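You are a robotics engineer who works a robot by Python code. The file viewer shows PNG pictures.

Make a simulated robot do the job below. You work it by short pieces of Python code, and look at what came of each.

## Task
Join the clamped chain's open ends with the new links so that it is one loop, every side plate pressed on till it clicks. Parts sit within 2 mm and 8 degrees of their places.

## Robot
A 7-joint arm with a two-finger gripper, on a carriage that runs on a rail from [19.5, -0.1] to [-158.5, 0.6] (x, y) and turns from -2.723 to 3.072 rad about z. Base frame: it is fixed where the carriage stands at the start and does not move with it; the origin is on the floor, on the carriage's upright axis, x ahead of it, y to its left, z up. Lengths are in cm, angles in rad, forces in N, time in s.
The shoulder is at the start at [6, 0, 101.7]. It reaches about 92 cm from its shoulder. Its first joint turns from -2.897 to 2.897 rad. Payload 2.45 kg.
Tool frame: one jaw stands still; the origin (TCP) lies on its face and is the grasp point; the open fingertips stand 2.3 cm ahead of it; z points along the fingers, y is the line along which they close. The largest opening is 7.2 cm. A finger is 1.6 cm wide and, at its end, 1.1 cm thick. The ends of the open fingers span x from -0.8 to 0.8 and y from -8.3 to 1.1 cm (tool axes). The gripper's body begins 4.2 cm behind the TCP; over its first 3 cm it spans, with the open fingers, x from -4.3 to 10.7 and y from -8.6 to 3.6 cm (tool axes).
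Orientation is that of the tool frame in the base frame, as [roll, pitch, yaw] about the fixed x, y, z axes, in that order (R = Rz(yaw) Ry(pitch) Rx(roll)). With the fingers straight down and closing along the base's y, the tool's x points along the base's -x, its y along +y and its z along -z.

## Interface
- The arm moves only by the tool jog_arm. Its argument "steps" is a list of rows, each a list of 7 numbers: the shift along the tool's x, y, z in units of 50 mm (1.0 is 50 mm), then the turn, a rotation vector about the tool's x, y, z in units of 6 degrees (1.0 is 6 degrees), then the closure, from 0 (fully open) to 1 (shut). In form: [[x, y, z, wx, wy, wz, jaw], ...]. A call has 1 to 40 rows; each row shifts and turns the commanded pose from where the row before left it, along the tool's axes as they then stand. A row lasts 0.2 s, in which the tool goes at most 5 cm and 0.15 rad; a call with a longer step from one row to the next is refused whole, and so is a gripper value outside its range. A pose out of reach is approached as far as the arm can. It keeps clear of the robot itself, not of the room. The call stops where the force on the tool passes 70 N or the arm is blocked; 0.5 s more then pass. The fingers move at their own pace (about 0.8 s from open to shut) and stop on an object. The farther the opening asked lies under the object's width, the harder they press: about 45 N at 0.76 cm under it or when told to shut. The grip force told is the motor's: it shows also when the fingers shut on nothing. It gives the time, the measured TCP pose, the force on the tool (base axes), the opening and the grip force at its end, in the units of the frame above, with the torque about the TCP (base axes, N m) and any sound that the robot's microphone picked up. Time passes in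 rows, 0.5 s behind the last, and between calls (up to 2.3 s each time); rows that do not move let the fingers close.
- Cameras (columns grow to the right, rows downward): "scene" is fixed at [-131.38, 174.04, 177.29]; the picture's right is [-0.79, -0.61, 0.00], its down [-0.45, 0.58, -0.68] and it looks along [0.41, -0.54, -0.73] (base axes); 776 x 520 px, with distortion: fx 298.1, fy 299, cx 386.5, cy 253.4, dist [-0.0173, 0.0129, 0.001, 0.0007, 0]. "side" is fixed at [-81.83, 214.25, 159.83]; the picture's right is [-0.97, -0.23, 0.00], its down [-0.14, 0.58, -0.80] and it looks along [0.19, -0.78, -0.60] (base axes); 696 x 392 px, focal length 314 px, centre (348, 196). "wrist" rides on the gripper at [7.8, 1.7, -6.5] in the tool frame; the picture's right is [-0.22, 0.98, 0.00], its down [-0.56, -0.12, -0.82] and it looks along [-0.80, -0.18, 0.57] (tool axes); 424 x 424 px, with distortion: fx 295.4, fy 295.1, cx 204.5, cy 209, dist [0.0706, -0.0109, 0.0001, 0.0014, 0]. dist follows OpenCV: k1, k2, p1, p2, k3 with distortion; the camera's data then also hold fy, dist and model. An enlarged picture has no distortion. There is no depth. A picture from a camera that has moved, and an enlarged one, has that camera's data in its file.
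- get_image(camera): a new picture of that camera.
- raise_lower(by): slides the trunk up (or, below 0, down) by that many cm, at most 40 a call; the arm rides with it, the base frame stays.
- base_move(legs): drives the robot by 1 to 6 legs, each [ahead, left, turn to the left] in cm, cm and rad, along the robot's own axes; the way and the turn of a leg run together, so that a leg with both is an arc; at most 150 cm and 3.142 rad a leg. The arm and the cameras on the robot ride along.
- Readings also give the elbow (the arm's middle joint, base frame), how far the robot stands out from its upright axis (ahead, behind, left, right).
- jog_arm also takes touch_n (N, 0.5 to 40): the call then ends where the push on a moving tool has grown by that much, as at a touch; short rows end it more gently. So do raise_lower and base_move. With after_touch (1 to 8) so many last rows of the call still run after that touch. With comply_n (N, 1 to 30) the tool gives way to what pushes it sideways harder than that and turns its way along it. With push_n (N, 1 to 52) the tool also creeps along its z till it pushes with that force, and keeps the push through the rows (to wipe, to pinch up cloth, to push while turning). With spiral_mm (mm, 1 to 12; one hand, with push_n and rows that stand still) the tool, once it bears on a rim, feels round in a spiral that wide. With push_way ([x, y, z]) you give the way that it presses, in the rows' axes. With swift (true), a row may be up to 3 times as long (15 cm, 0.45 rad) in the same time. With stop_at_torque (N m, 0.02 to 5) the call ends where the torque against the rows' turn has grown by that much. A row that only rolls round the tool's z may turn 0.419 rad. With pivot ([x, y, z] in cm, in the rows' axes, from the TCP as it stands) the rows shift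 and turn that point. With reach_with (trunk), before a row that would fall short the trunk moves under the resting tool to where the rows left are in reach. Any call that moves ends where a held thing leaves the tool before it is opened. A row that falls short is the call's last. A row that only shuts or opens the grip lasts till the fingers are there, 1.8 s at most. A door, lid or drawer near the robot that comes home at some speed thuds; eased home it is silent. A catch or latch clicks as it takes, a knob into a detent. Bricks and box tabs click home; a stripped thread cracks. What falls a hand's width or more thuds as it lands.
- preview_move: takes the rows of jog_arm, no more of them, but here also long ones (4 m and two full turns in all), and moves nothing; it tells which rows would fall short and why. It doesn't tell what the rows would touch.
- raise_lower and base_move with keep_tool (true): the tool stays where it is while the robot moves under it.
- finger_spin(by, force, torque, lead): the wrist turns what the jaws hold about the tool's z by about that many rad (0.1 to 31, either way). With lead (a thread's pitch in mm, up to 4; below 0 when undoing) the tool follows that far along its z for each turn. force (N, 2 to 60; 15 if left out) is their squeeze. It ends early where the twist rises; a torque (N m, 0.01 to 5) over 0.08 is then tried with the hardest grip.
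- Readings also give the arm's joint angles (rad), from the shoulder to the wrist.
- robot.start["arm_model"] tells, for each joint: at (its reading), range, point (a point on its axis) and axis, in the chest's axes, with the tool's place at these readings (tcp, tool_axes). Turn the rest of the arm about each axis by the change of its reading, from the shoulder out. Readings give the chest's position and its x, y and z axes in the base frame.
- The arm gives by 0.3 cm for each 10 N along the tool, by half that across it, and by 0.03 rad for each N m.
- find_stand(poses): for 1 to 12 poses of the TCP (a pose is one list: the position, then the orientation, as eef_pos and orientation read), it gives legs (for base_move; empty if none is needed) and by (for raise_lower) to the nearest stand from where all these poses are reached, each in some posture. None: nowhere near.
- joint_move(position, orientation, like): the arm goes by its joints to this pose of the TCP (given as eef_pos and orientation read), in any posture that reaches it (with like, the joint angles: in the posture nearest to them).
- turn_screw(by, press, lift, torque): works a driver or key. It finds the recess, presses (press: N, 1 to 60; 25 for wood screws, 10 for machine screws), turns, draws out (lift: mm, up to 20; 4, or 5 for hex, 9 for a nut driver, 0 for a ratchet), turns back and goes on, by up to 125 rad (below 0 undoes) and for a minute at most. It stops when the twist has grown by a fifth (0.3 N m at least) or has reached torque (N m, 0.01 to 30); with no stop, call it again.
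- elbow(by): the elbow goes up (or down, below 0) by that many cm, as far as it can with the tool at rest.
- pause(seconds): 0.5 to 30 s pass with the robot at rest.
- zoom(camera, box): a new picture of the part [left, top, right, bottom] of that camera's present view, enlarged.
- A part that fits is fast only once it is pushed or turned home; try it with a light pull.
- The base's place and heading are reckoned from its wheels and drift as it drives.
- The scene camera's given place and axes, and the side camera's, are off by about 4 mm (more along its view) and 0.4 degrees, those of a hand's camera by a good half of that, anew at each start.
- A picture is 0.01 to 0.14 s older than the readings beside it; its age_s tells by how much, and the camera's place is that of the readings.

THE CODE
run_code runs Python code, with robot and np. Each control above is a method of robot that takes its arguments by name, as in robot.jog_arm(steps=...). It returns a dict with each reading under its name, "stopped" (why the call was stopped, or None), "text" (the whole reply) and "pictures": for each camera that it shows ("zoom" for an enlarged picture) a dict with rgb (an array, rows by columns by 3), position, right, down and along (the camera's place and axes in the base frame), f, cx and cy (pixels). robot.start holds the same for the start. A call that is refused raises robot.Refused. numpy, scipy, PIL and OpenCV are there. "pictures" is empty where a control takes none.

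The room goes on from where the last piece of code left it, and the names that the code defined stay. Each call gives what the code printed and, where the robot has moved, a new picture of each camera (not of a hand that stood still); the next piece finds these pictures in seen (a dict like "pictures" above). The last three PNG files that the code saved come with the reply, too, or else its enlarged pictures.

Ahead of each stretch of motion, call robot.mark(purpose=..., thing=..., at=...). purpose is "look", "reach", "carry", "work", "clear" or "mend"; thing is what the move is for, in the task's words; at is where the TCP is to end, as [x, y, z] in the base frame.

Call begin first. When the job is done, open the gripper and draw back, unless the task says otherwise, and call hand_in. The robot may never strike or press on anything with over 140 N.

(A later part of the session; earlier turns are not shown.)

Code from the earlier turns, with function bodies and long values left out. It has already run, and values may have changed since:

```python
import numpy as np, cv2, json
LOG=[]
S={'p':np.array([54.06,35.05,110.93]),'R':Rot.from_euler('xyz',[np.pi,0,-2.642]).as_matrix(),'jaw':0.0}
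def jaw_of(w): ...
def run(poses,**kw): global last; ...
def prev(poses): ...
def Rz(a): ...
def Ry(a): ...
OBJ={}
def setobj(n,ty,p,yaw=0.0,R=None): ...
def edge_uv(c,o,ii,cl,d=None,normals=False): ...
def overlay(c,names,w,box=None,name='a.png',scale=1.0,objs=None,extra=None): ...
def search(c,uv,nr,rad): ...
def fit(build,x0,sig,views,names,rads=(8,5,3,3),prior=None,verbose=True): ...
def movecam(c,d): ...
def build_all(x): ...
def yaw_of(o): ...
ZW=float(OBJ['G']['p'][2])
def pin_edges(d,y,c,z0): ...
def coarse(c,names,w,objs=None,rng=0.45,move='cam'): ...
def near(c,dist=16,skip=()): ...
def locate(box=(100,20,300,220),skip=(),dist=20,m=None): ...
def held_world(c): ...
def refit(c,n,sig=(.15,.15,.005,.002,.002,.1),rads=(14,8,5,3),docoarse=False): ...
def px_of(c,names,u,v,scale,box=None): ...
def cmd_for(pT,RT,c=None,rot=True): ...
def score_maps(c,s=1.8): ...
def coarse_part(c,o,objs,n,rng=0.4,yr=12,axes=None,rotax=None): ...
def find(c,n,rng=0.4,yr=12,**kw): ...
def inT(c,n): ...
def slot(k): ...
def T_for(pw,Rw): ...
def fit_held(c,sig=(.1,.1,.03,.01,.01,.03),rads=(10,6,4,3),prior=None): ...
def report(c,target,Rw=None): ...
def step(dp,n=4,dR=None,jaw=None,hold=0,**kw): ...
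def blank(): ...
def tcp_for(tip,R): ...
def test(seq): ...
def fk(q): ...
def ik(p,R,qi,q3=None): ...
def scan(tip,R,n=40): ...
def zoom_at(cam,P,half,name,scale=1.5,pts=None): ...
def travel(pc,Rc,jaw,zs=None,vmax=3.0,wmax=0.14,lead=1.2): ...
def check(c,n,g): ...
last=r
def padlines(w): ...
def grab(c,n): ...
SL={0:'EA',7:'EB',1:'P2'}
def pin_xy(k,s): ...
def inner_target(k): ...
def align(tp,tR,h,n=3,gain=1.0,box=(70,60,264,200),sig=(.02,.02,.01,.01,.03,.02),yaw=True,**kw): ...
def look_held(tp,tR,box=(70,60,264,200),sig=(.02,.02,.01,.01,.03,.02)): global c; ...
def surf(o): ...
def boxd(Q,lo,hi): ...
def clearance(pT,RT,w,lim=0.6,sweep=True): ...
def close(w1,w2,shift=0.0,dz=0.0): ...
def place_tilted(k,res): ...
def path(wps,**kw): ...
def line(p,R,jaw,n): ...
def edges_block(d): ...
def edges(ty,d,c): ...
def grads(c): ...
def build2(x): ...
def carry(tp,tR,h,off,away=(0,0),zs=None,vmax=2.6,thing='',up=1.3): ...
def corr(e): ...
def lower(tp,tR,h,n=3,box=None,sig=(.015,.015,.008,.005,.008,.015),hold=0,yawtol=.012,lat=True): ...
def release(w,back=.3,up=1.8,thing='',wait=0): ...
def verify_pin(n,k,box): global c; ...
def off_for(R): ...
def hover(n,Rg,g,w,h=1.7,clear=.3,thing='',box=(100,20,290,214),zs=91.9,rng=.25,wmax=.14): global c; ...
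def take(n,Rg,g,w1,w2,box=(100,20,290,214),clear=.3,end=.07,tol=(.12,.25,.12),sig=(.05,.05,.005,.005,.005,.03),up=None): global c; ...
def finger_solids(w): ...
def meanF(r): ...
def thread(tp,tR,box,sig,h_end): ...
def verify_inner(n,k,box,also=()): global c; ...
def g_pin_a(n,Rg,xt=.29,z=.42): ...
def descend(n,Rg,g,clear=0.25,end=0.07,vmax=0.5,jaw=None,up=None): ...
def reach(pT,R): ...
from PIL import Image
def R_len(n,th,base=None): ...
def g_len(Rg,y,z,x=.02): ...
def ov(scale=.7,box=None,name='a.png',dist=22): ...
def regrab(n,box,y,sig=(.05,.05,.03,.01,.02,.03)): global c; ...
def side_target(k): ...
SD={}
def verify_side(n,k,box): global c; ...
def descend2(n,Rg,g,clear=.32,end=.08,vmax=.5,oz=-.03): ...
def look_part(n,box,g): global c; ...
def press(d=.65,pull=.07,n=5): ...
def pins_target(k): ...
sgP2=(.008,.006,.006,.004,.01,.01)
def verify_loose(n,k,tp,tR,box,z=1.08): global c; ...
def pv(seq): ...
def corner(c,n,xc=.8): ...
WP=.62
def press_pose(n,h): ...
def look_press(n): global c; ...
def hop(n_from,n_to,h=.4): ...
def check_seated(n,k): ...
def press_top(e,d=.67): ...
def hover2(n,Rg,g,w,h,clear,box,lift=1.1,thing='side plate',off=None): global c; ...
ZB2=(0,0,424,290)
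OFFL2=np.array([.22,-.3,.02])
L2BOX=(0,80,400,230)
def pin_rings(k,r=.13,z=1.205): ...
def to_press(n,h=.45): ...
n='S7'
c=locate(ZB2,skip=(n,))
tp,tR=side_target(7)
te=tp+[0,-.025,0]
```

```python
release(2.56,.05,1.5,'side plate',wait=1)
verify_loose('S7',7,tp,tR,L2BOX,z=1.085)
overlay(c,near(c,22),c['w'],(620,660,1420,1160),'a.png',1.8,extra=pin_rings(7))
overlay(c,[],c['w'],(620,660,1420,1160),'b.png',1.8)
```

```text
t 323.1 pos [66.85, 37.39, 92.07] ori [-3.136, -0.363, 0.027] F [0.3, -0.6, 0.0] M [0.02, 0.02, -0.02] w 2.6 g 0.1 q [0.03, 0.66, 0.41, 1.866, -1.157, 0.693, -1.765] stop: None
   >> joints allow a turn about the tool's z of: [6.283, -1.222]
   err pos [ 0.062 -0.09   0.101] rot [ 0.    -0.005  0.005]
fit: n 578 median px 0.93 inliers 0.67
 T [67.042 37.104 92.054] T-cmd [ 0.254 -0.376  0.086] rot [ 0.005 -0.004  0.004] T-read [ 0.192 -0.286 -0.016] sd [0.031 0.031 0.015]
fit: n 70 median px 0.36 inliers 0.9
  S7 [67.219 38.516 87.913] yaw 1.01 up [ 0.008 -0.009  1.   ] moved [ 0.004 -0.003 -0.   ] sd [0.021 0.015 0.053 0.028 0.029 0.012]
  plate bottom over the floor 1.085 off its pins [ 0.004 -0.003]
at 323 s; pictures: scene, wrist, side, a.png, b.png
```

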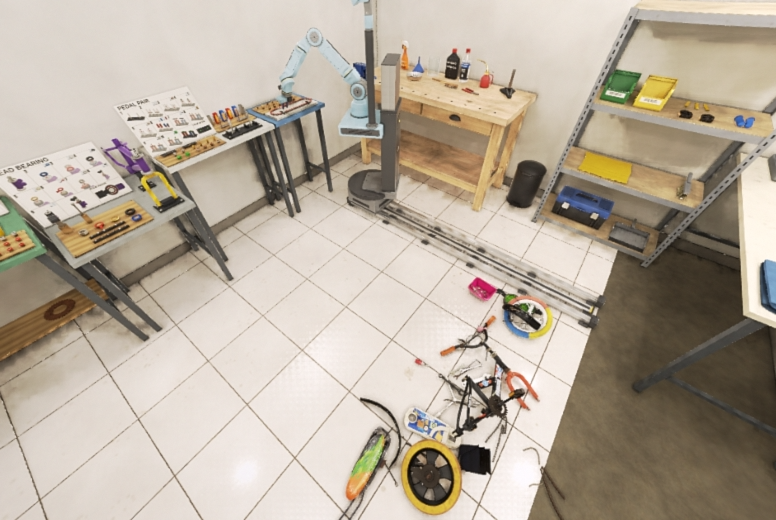

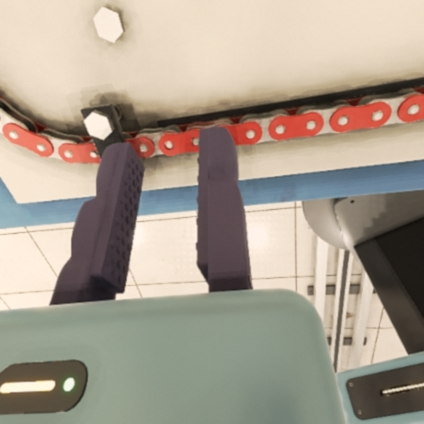

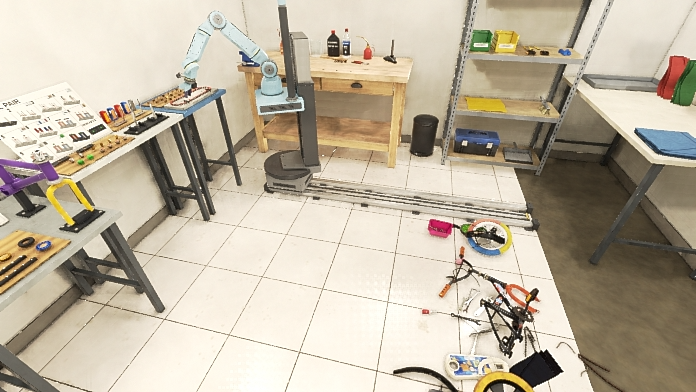

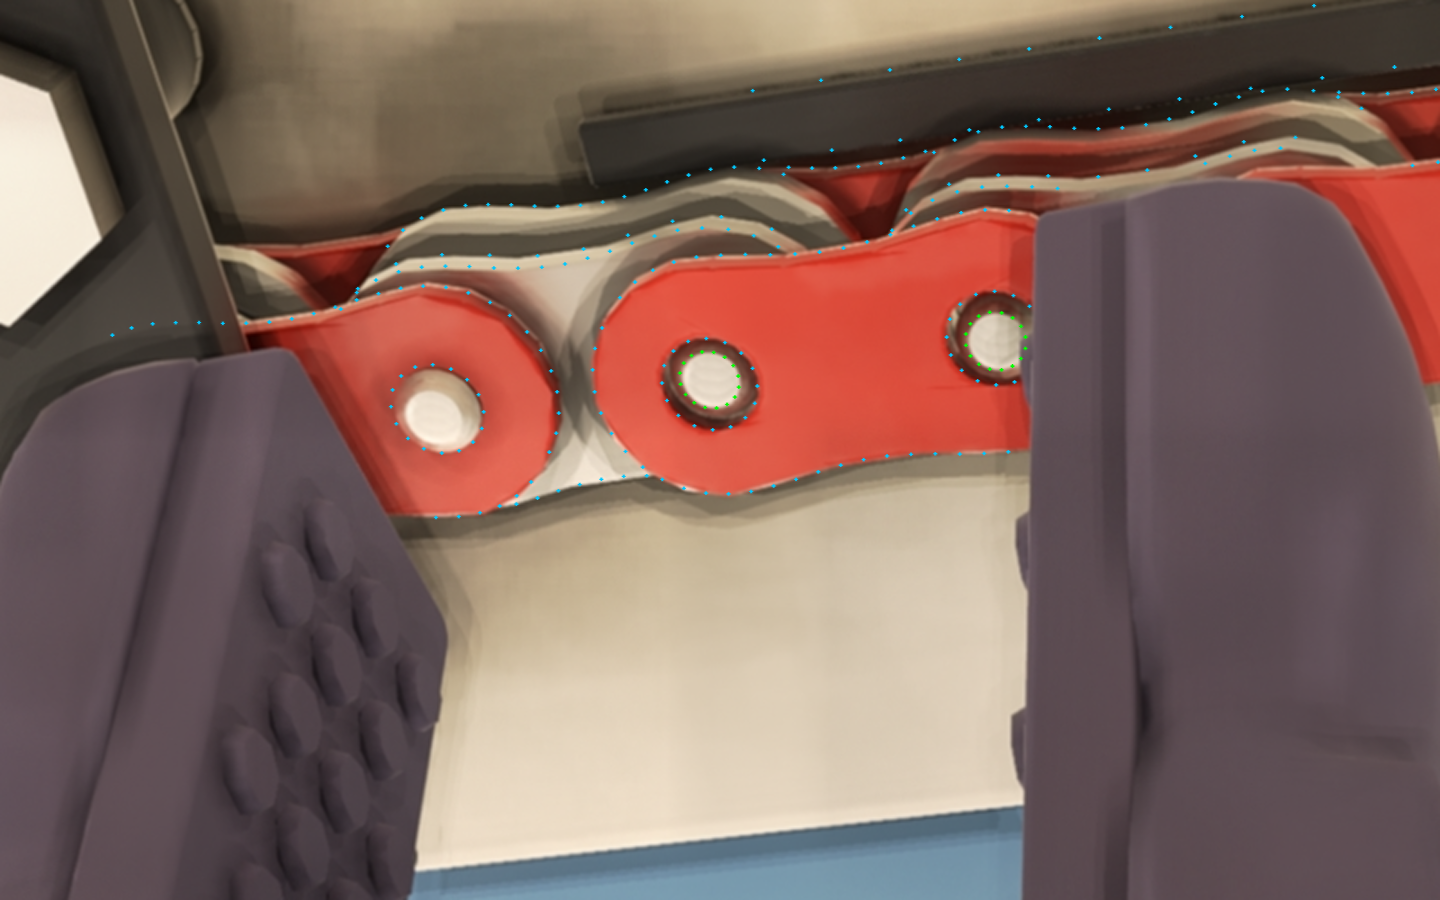

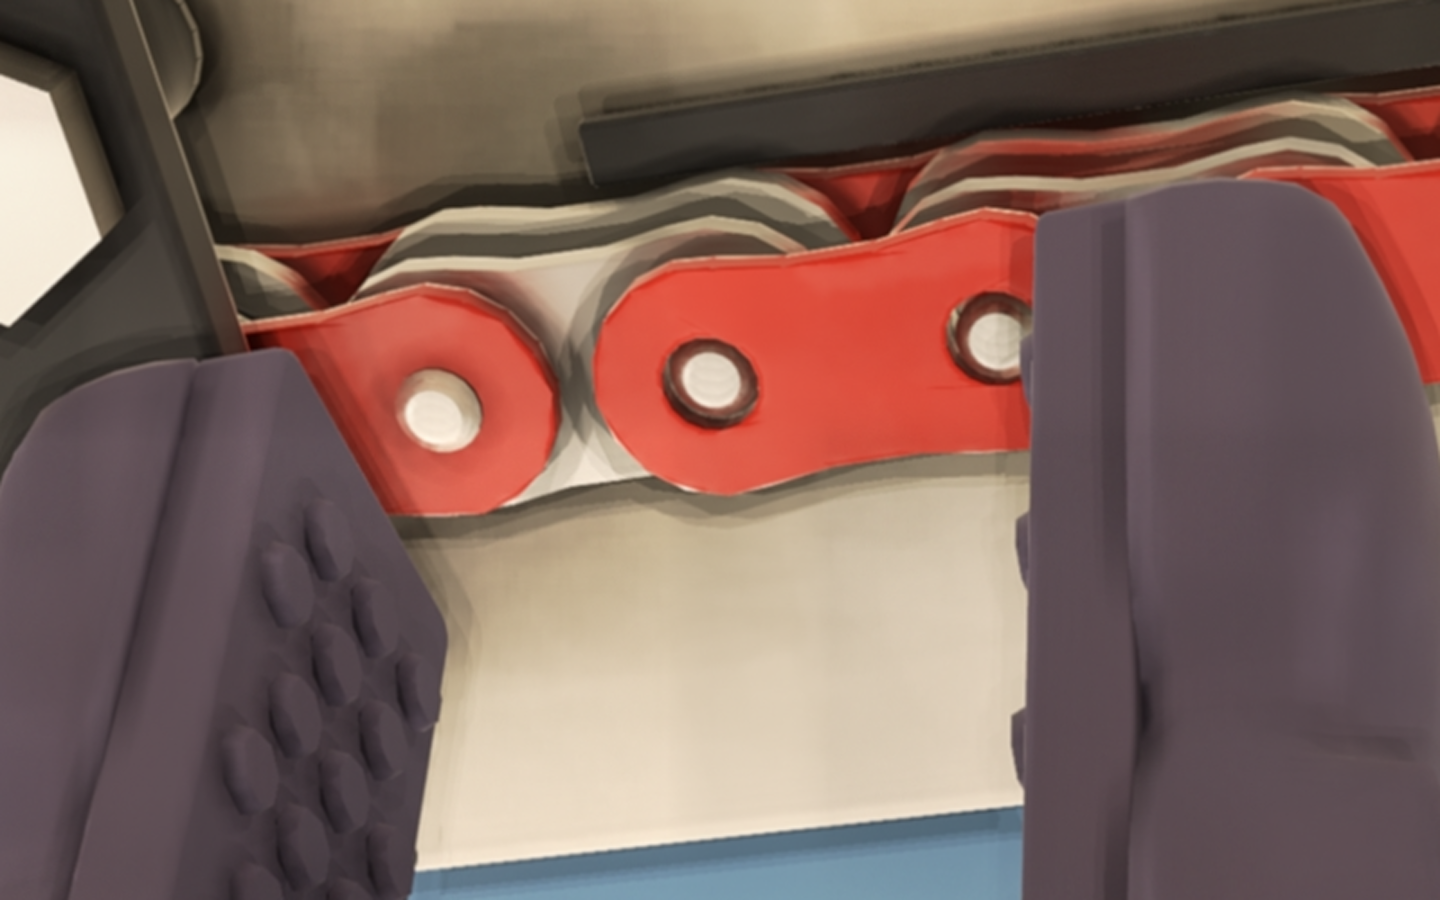

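```python
pT,RP=press_pose('S7',.45);pc=pT-np.array([-.04,-.335,.0])
pl=path([(np.r_[pc[:2],pc[2]+1.0],RP,jaw_of(WP)),(pc,RP,jaw_of(WP))],vmax=2.,wmax=.14,blend=.5)
for p_,R_,j_ in pl:
    w_=7.2*(1-j_)
    cs=np.array([p_+[.1,-.335,0]+R_@[x_,y_,2.3] for x_ in(-.8,.8) for y_ in(1.1,-w_-1.1)])
    print(np.round(cs[:,2].min()-ZW,2),np.round(cs[:,1].max(),2),round(w_,2),end=' | ')
to_press('S7')
e=look_press('S7')
check_seated('S8',6)
overlay(c,near(c,22),c['w'],None,'a.png',1.)
```

```text
2.69 38.92 0.62 | 2.66 39.03 0.62 | 2.62 39.16 0.62 | 2.6 39.27 0.62 | 2.57 39.35 0.62 | 2.56 39.42 0.62 | 2.55 39.46 0.62 | 2.55 39.48 0.62 | 2.55 39.48 0.62 | 2.56 39.47 0.62 | 2.57 39.44 0.62 | 2.59 39.4 0.62 | 2.61 39.35 0.62 | 2.09 39.35 0.62 | 1.62 39.35 0.62 | every row is in reach
t 326.5 pos [66.64, 38.77, 90.96] ori [-3.138, 0.003, -1.575] F [0.2, 0.0, -0.3] M [0.01, 0.01, 0.03] w 0.6 g 0.0 q [0.023, 0.756, 0.351, 1.637, -0.585, 0.937, -0.838] stop: None
   >> joints allow a turn about the tool's z of: [5.934, -2.443]
   err pos [-0.194 -0.106  0.207] rot [ 0.003 -0.004  0.008]
fit: n 316 median px 0.77 inliers 0.74
 T [66.742 38.59  90.845] T-cmd [-0.092 -0.286  0.091] rot [ 0.001 -0.012  0.005] T-read [ 0.102 -0.18  -0.115] sd [0.022 0.019 0.027]
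  fingers minus plate top [-0.034  0.054  0.547] w 0.6
fit: n 70 median px 0.49 inliers 0.79
  S8 [67.178 36.006 87.793] yaw -0.82 up [-0.008 -0.004  1.   ] moved [ 0.003 -0.004  0.01 ] sd [0.006 0.012 0.022 0.009 0.021 0.005]
   S8 bottom over the floor 0.965 off its pins [ 0.004 -0.013]
at 327 s; pictures: scene, wrist, side, a.png
```

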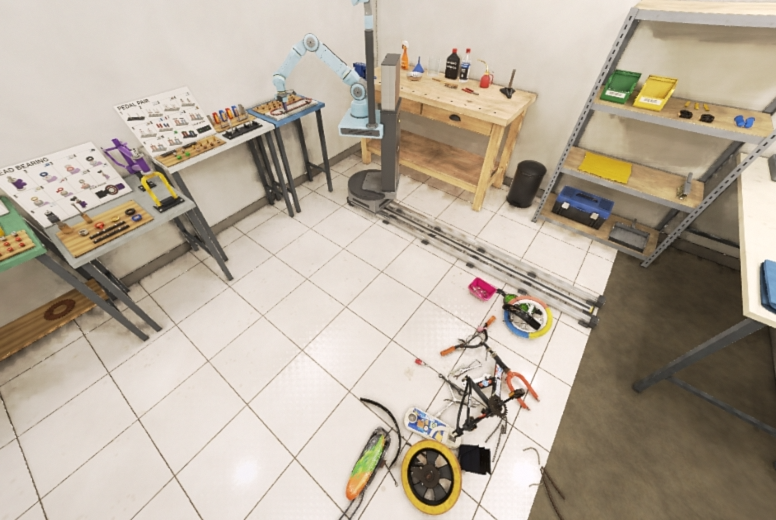

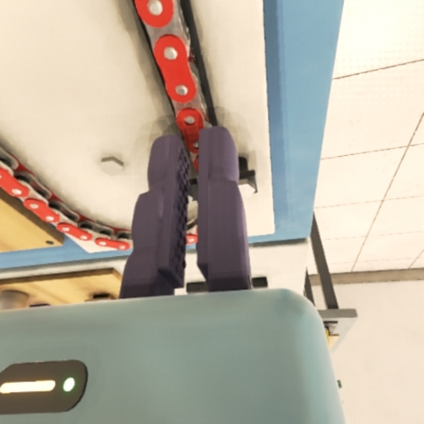

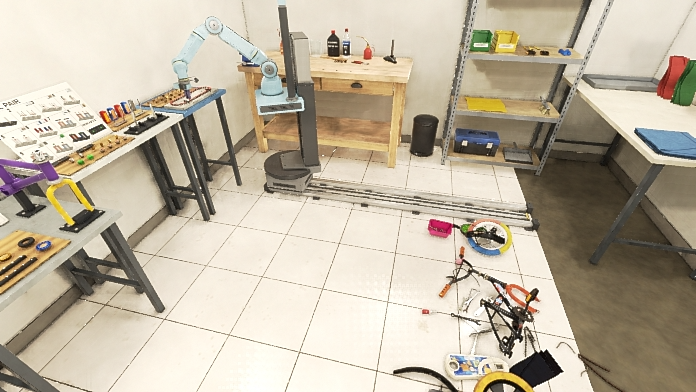

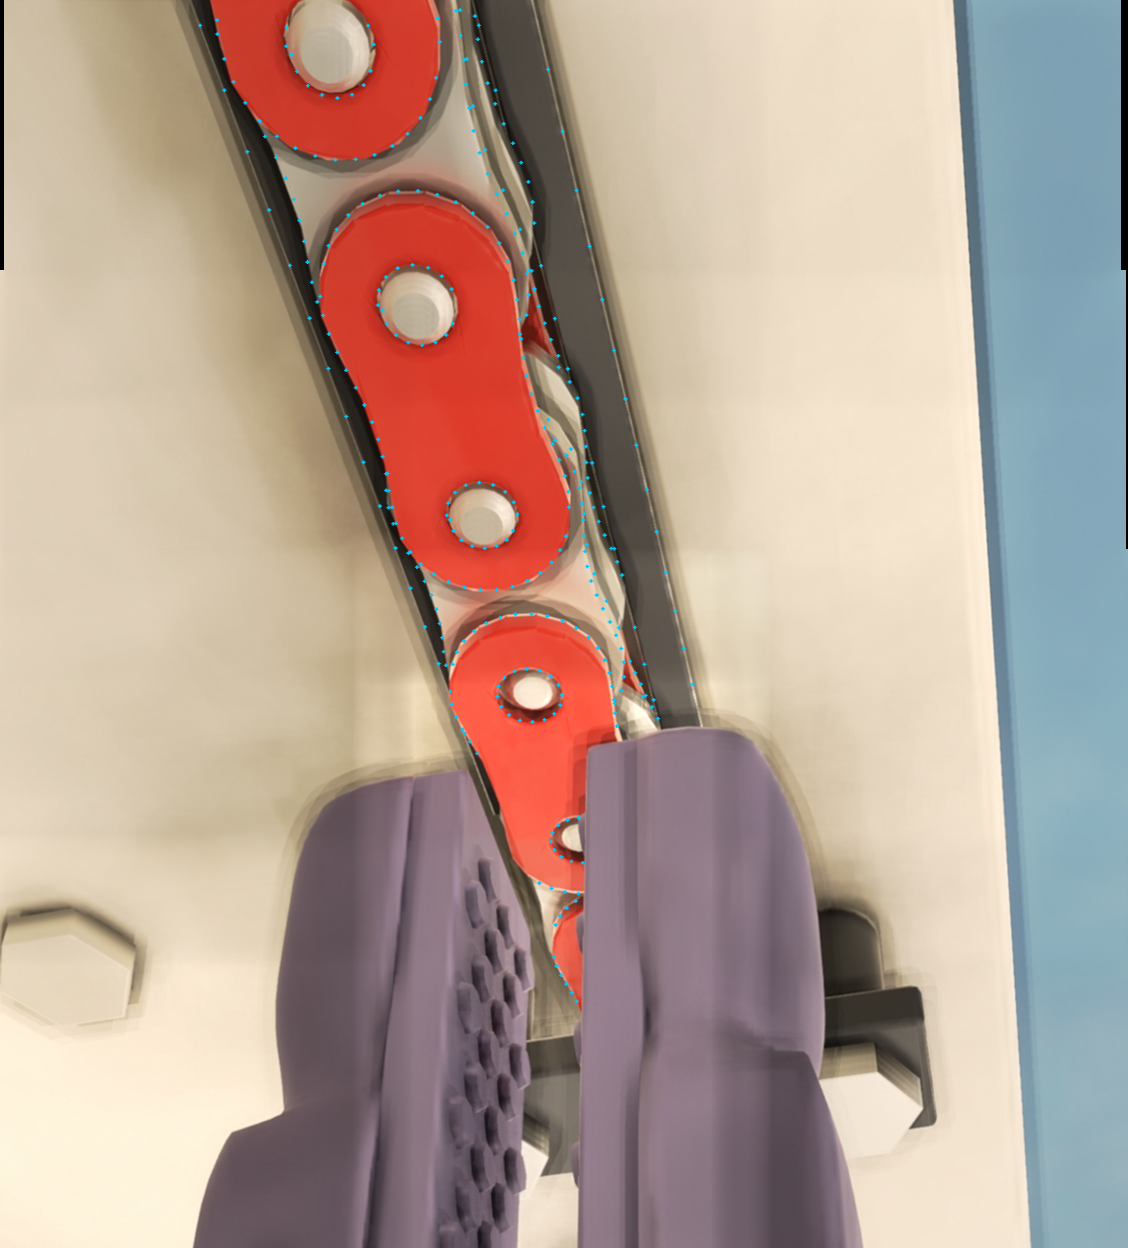

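```python
ok=press_top(e);print(ok);print(last['text'])
```

```text
t 328.4 pos [66.73, 38.74, 90.21] ori [-3.132, 0.003, -1.575] F [-0.1, -1.4, 11.7] M [-0.05, 0.01, -0.02] w 0.6 g 0.1 q [0.019, 0.766, 0.347, 1.641, -0.586, 0.918, -0.827] stop: None
   >> joints allow a turn about the tool's z of: [5.934, -2.443]
   >> heard: snap
   err pos [-0.119 -0.112  0.653] rot [ 0.003 -0.01   0.008]
True
time_s: 328.4
eef_pos: [66.73, 38.74, 90.21]
orientation: [-3.132, 0.003, -1.575]
wrist_force: [-0.1, -1.4, 11.7]
moment: [-0.05, 0.01, -0.02]
gripper_width: 0.6
grasp_force: 0.1
joint angles: [0.019, 0.766, 0.347, 1.641, -0.586, 0.918, -0.827]
elbow: [51.13, 18.37, 128.64]
joints allow a turn about the tool's z of: [5.934, -2.443]
trunk travel left (down, up): [-50.0, 9.0]
robot x, y, heading: [19.53, 0.11, 0.499]
stands out: [68.1, 179.9, 106.6, 21.9]
chest position: [19.21, -0.09, 101.73]
chest axes: [[0.8776, 0.4795, 0.0007], [-0.4795, 0.8776, 0.0002], [-0.0005, -0.0005, 1.0]]
heard: snap
at 328 s; pictures: scene, wrist, side
```

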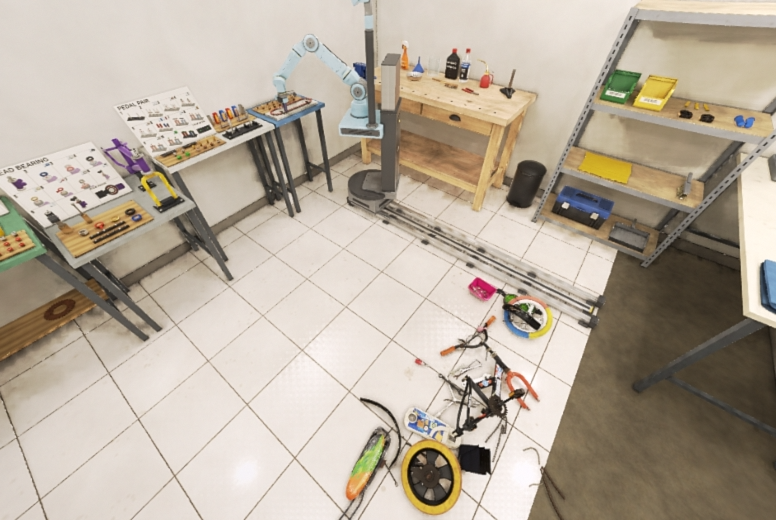

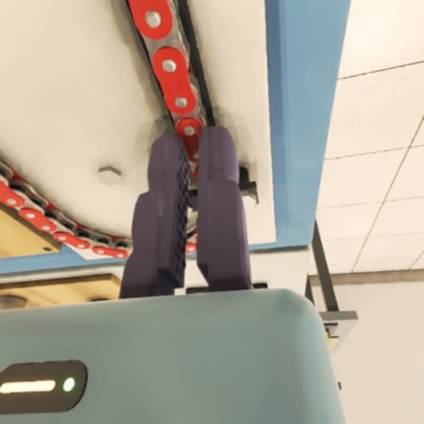

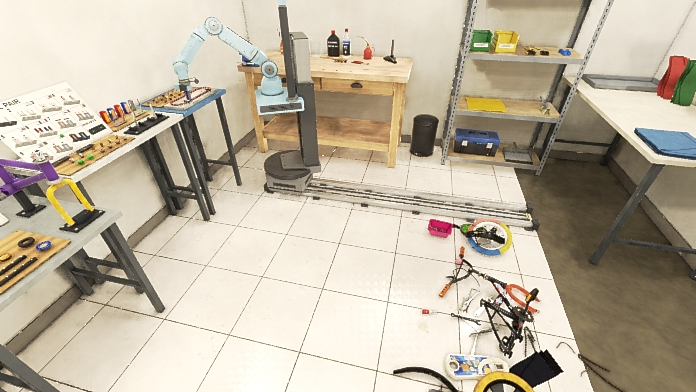

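```python
p0=S['p'].copy();R0=S['R'];j0=S['jaw']
robot.mark(purpose='clear',thing='chain',at=[float(v) for v in p0+[0,0,3.4]])
run([(p0+[0,0,.6],R0,j0),(p0+[0,0,1.4],R0,j0),(p0+[0,0,2.3],R0,.6),(p0+[0,0,3.0],R0,.3),(p0+[0,0,3.4],R0,0.)])
setobj('S7','side',np.r_[OBJ['S7']['p'][:2],ZW+1.0],R=OBJ['S7']['R'])
c=locate((60,0,290,214),skip=('S7',))
check_seated('S7',7);check_seated('S8',6)
overlay(c,near(c,22),c['w'],None,'a.png',1.)
overlay(c,[],c['w'],None,'b.png',1.)
```

```text
t 329.8 pos [66.67, 38.75, 93.15] ori [-3.136, 0.0, -1.576] F [0.0, 0.5, -0.2] M [-0.01, 0.01, -0.02] w 7.16 g 0.1 q [0.026, 0.721, 0.36, 1.625, -0.583, 0.99, -0.867] stop: None
   >> joints allow a turn about the tool's z of: [5.934, -2.443]
   err pos [-0.179 -0.102  0.193] rot [-0.    -0.006  0.007]
fit: n 256 median px 0.73 inliers 0.77
 T [66.693 38.534 93.07 ] T-cmd [-0.157 -0.318  0.114] rot [-0.002 -0.011  0.006] T-read [ 0.023 -0.216 -0.08 ] sd [0.03  0.027 0.034]
fit: n 68 median px 0.86 inliers 0.68
  S7 [67.223 38.512 87.805] yaw 0.45 up [ 0.014 -0.013  1.   ] moved [ 0.005 -0.004 -0.023] sd [0.006 0.013 0.021 0.01  0.025 0.008]
   S7 bottom over the floor 0.977 off its pins [ 0.009 -0.007]
fit: n 73 median px 0.61 inliers 0.84
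  S8 [67.177 36.003 87.805] yaw -0.94 up [-0.01  -0.011  1.   ] moved [-0.001 -0.002  0.012] sd [0.006 0.011 0.026 0.012 0.024 0.006]
   S8 bottom over the floor 0.976 off its pins [ 0.003 -0.015]
at 330 s; pictures: scene, wrist, side, a.png, b.png
```

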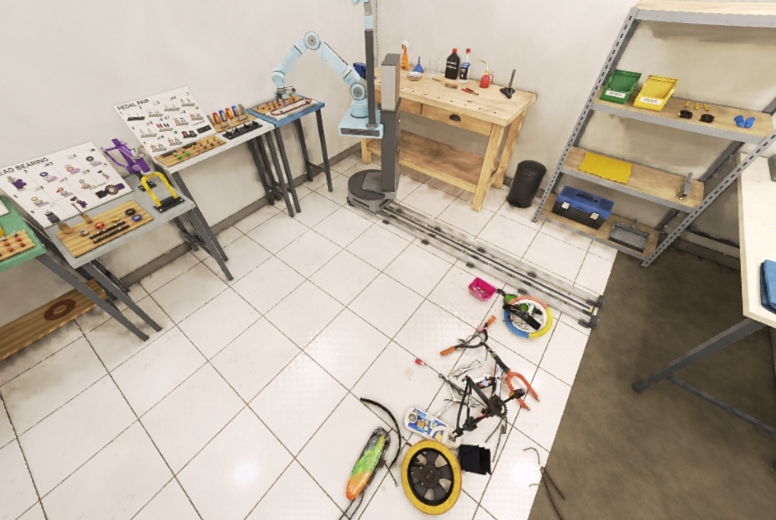

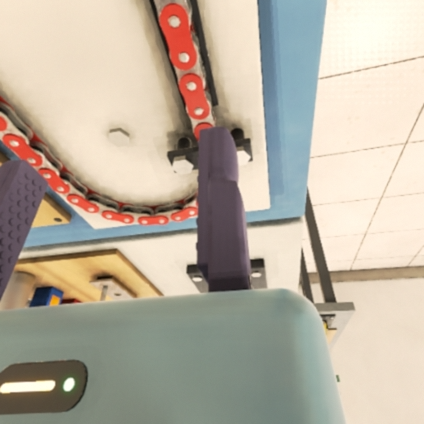

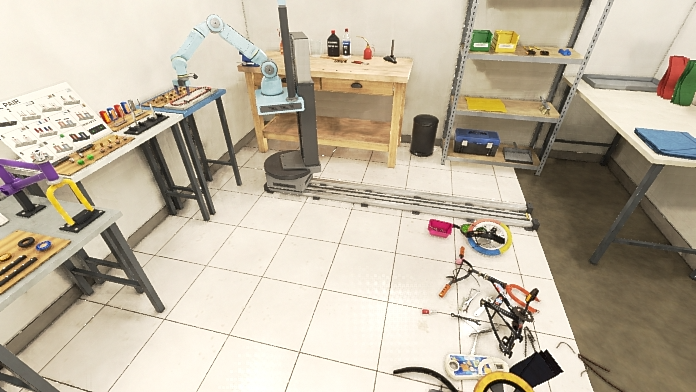

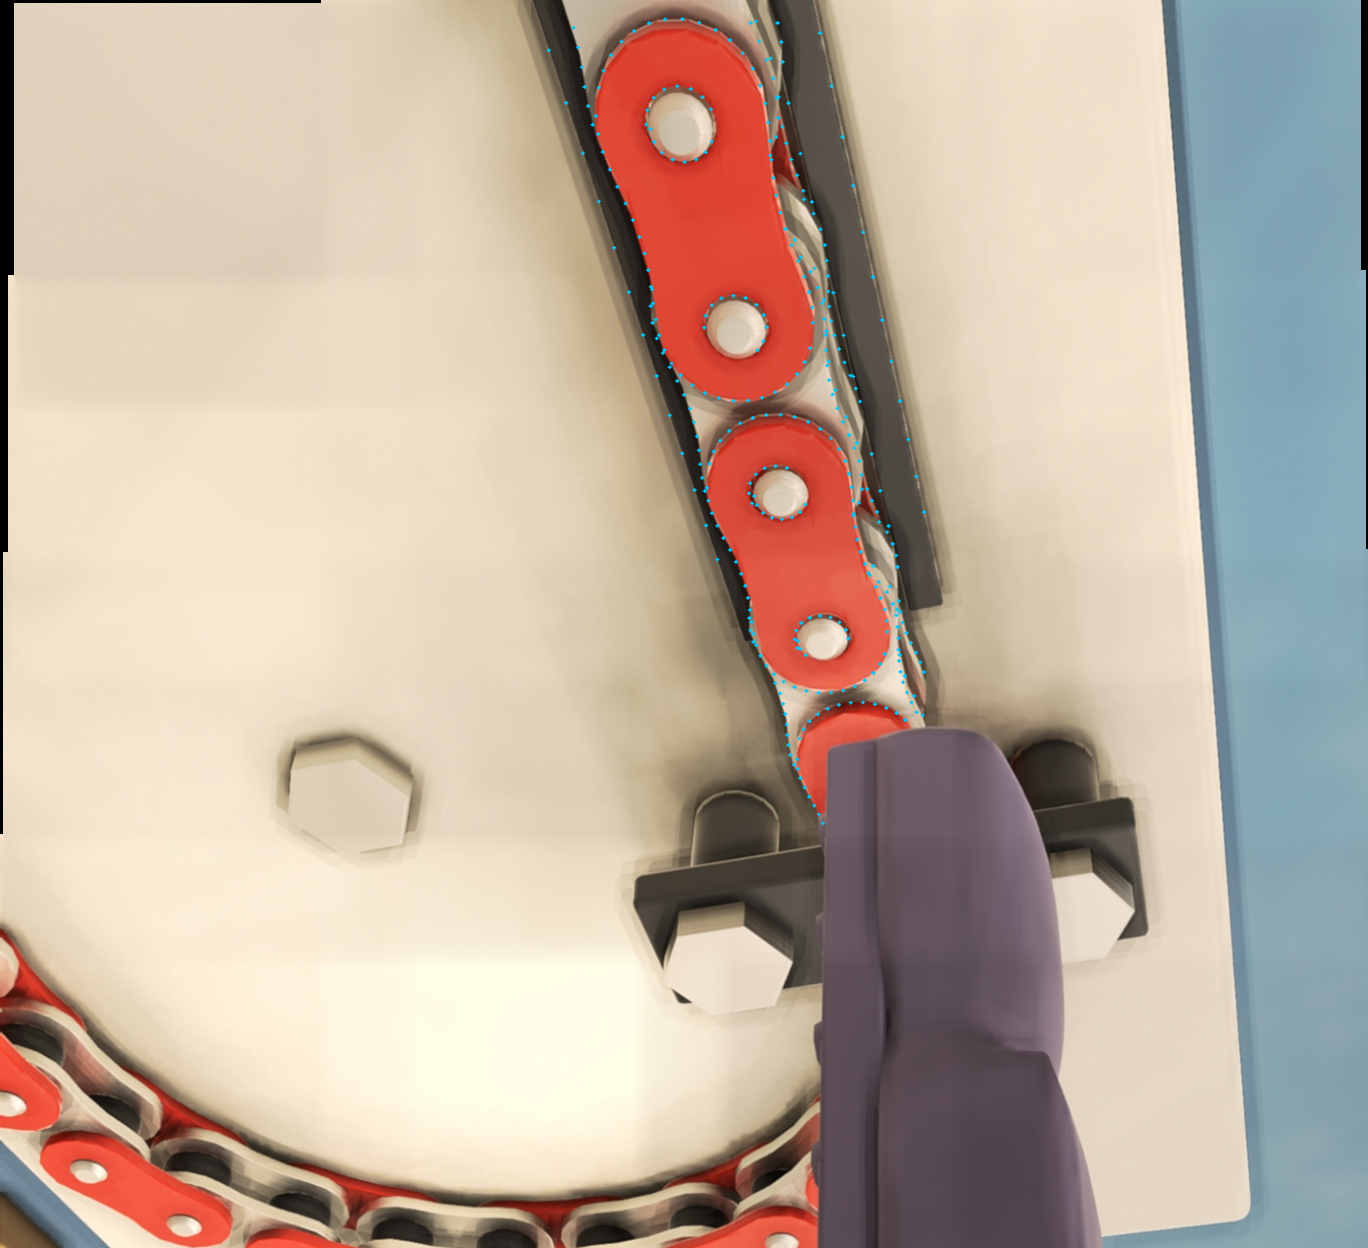

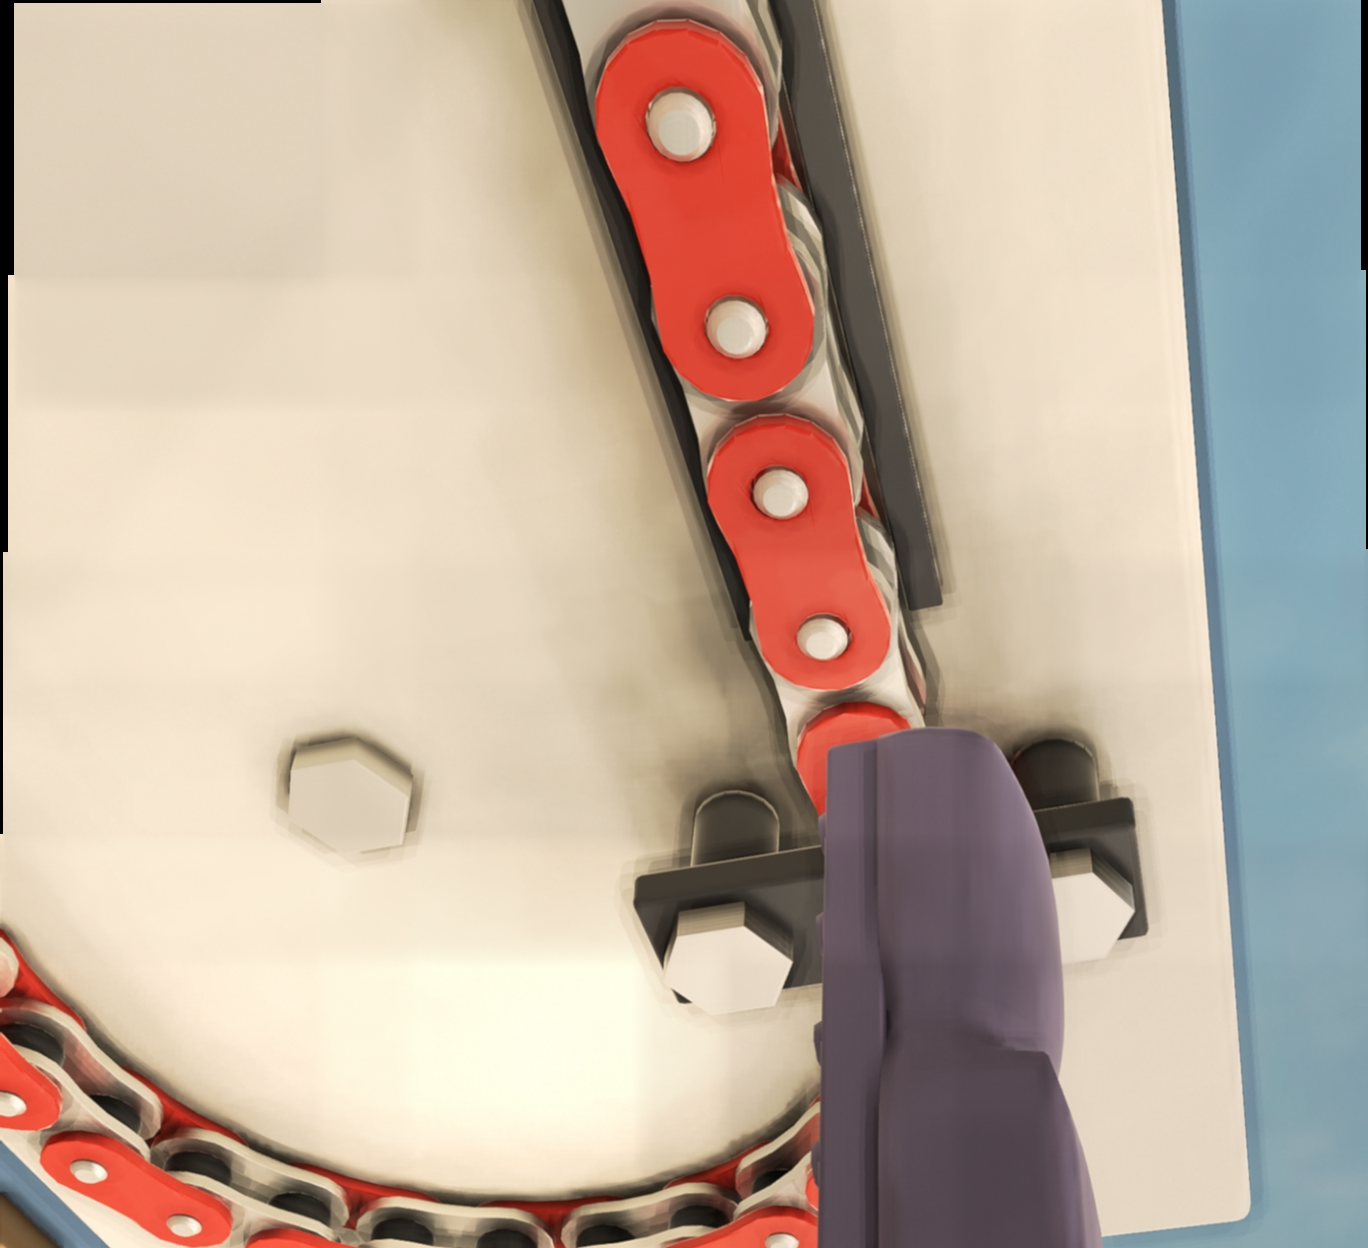

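```python
def simview(p,R):
    cp=p+R@np.array([7.8,1.7,-6.5]);r=R@np.array([-.22,.98,0]);d=R@np.array([-.56,-.12,-.82]);a=R@np.array([-.8,-.18,.57])
    out=[]
    for y in(17.5,20.7,25.8,30.9,36,38.5,41.5):
        v=np.array([67.2,y,ZW+1.1])-cp;out.append((int(204.5+295*(v@r)/(v@a)),int(209+295*(v@d)/(v@a))))
    return out
for p in([63,20,98],[62,19,99],[61,20,100],[60,18,100],[62,21,101]):
    for yw in(0,.2):
        print(p,yw,simview(np.array(p,float),Rz(yw)@S['R']))
print({k:(SD[k],OBJ[SD[k]]['p']) for k in SD})
```

```text
[63, 20, 98] 0 [(112, 11), (138, 71), (167, 136), (186, 181), (201, 213), (206, 226), (212, 239)]
[63, 20, 98] 0.2 [(115, -9), (131, 57), (148, 129), (159, 176), (167, 211), (170, 224), (174, 238)]
[62, 19, 99] 0 [(107, 28), (132, 80), (160, 139), (179, 181), (194, 212), (199, 224), (206, 237)]
[62, 19, 99] 0.2 [(104, 6), (121, 65), (139, 131), (151, 176), (160, 208), (163, 221), (167, 235)]
[61, 20, 100] 0 [(85, 5), (113, 60), (144, 123), (166, 167), (182, 200), (189, 213), (195, 226)]
[61, 20, 100] 0.2 [(83, -23), (102, 41), (124, 111), (139, 160), (149, 195), (153, 209), (158, 223)]
[60, 18, 100] 0 [(88, 45), (113, 91), (142, 144), (163, 182), (179, 211), (185, 223), (192, 235)]
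[60, 18, 100] 0.2 [(79, 19), (97, 72), (118, 133), (133, 175), (143, 206), (148, 219), (152, 232)]
[62, 21, 101] 0 [(96, -28), (122, 33), (153, 102), (174, 150), (189, 185), (195, 199), (202, 214)]
[62, 21, 101] 0.2 [(100, -55), (117, 14), (136, 91), (149, 143), (158, 181), (162, 196), (166, 211)]
{0: ('S2', array([67.151, 20.739, 87.789])), 1: ('S3', array([67.198, 23.269, 87.79 ])), 2: ('S5', array([67.212, 25.808, 87.768])), 3: ('S4', array([67.169, 28.395, 87.787])), 4: ('S1', array([67.142, 30.936, 87.787])), 5: ('S6', array([67.172, 33.464, 87.791])), 6: ('S8', array([67.177, 36.003, 87.805])), 7: ('S7', array([67.223, 38.512, 87.805]))}
at 330 s; pictures: none, as the robot has not moved
```

```python
pe=np.array([60,18,100.]);R0=S['R']
pl=path([(S['p']+[-.8,-2.5,2.2],R0,0.),(pe,R0,0.)],vmax=3.,blend=1.5);r=prev(pl);assert r['text'].startswith('every')
robot.mark(purpose='clear',thing='chain',at=[float(v) for v in pe]);run(pl)
c=locate((50,0,230,260),dist=40)
for k in range(8): check_seated(SD[k],k)
overlay(c,[],c['w'],None,'b.png',1.)
```

```text
every row is in reach
t 332.1 pos [59.84, 17.82, 100.17] ori [-3.134, 0.004, -1.575] F [-0.3, -0.2, 0.7] M [0.04, -0.01, 0.02] w 7.16 g 0.0 q [0.459, 0.276, 0.424, 2.162, -0.393, 0.846, -1.21] stop: None
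   >> joints allow a turn about the tool's z of: [6.283, -2.443]
   err pos [-0.16 -0.18  0.17] rot [ 0.004 -0.008  0.008]
fit: n 1346 median px 0.8 inliers 0.69
 T [ 59.929  17.638 100.088] T-cmd [-0.071 -0.362  0.088] rot [ 0.001 -0.012  0.007] T-read [ 0.089 -0.182 -0.082] sd [0.056 0.015 0.051]
fit: n 74 median px 0.91 inliers 0.69
  S2 [67.151 20.738 87.782] yaw -0.6 up [0.011 0.01  1.   ] moved [ 0.    -0.001 -0.007] sd [0.013 0.013 0.024 0.014 0.024 0.011]
   S2 bottom over the floor 0.954 off its pins [ 0.003 -0.001]
fit: n 67 median px 0.75 inliers 0.79
  S3 [67.194 23.269 87.788] yaw -0.84 up [0.008 0.01  1.   ] moved [-0.004  0.001 -0.002] sd [0.012 0.013 0.021 0.014 0.025 0.012]
   S3 bottom over the floor 0.96 off its pins [0.007 0.   ]
fit: n 65 median px 0.59 inliers 0.82
  S5 [67.204 25.811 87.776] yaw -0.21 up [0.004 0.011 1.   ] moved [-0.008  0.003  0.008] sd [0.011 0.014 0.019 0.013 0.025 0.013]
   S5 bottom over the floor 0.948 off its pins [0.005 0.002]
fit: n 63 median px 0.79 inliers 0.87
  S4 [67.176 28.394 87.784] yaw 1.63 up [0.008 0.    1.   ] moved [ 0.007 -0.    -0.003] sd [0.012 0.014 0.019 0.014 0.025 0.013]
   S4 bottom over the floor 0.956 off its pins [0.005 0.016]
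fit: n 73 median px 0.96 inliers 0.68
  S1 [67.141 30.938 87.8  ] yaw -0.63 up [ 0.004 -0.007  1.   ] moved [-0.001  0.002  0.012] sd [0.012 0.014 0.018 0.014 0.026 0.014]
   S1 bottom over the floor 0.971 off its pins [-0.006 -0.02 ]
fit: n 73 median px 0.93 inliers 0.71
  S6 [67.165 33.465 87.799] yaw -0.78 up [ 0.004 -0.004  1.   ] moved [-0.007  0.002  0.008] sd [0.012 0.014 0.018 0.014 0.026 0.014]
   S6 bottom over the floor 0.971 off its pins [-0.001 -0.026]
fit: n 74 median px 0.8 inliers 0.77
  S8 [67.17  36.004 87.807] yaw -1.15 up [ 0.003 -0.006  1.   ] moved [-0.007  0.001  0.003] sd [0.011 0.015 0.017 0.014 0.026 0.014]
   S8 bottom over the floor 0.979 off its pins [-0.004 -0.014]
fit: n 71 median px 0.66 inliers 0.79
  S7 [67.21  38.513 87.805] yaw 0.21 up [ 0.019 -0.01   1.   ] moved [-0.014  0.001  0.   ] sd [0.012 0.015 0.017 0.015 0.025 0.015]
   S7 bottom over the floor 0.977 off its pins [-0.005 -0.006]
at 332 s; pictures: scene, wrist, side, b.png
```

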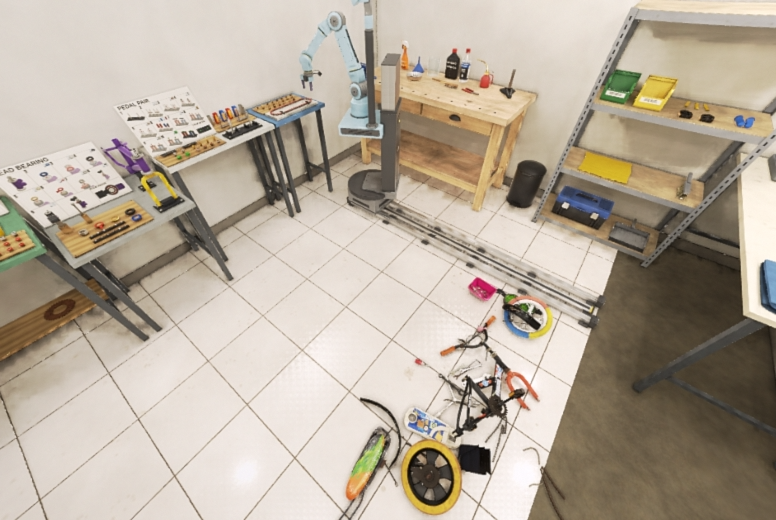

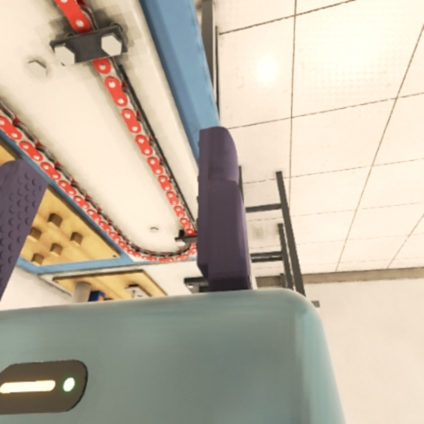

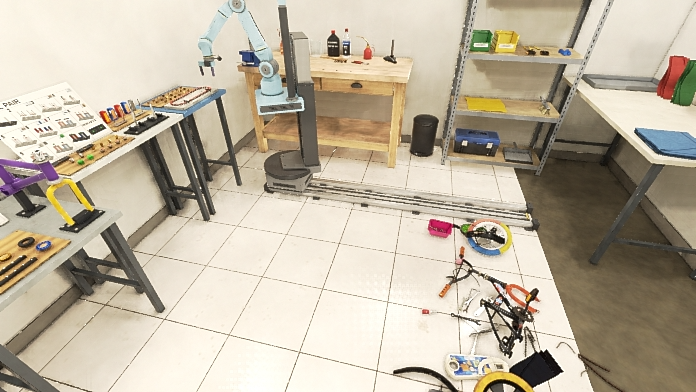

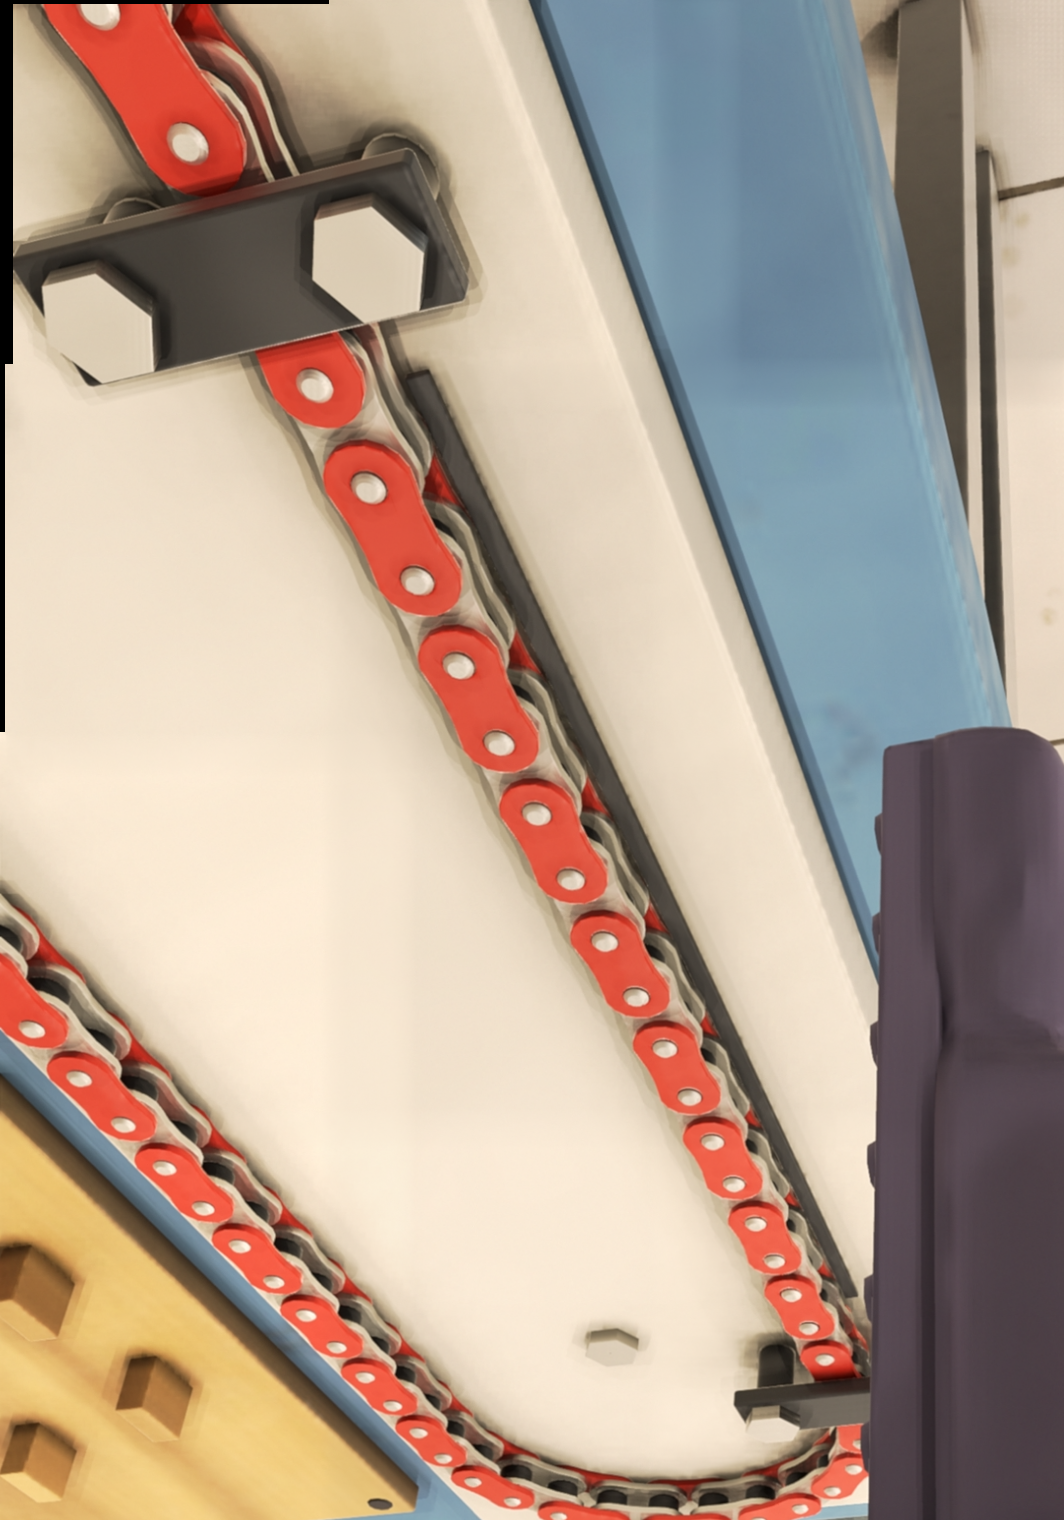

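```python
import re
mx=0
for p_,R_,r_ in LOG:
    t_=r_.get('text','')
    h_=re.findall(r'heard: .*',t_)
    f_=np.linalg.norm(r_['wrist_force']);mx=max(mx,f_)
    if h_ or r_.get('stopped'): print(r_.get('time_s'),np.round(p_,1),h_,r_.get('stopped'),round(f_,1))
print('max force',mx,'calls',len(LOG))
a=robot.start['pictures']['scene']['rgb'];b=robot.get_image(camera='scene')['pictures']['scene']['rgb']
Image.fromarray(np.vstack([a,b]).astype(np.uint8)).save('a.png')
z=robot.zoom(camera='side',box=[130,65,240,127])['pictures']['zoom']['rgb'];Image.fromarray(z.astype(np.uint8)).resize((1392,784)).save('b.png')
z=robot.zoom(camera='scene',box=[235,70,345,144])['pictures']['zoom']['rgb'];Image.fromarray(z.astype(np.uint8)).resize((1164,780)).save('c.png')
```

```text
205.2 [66.5 21.  89.5] ['heard: snap'] None 17.0
220.3 [66.5 23.6 89.5] ['heard: snap'] None 12.5
236.2 [66.5 26.  89.5] ['heard: snap'] None 14.8
283.6 [66.8 28.7 89.7] ['heard: snap'] None 12.9
287.4 [66.7 31.3 89.6] ['heard: snap'] None 12.6
291.0 [66.8 33.8 89.6] ['heard: snap'] None 11.3
310.7 [66.8 36.3 89.7] ['heard: snap'] None 9.9
328.4 [66.8 38.9 89.6] ['heard: snap'] None 11.8
max force 16.975865220954127 calls 181
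at 332 s; pictures: a.png, b.png, c.png
```

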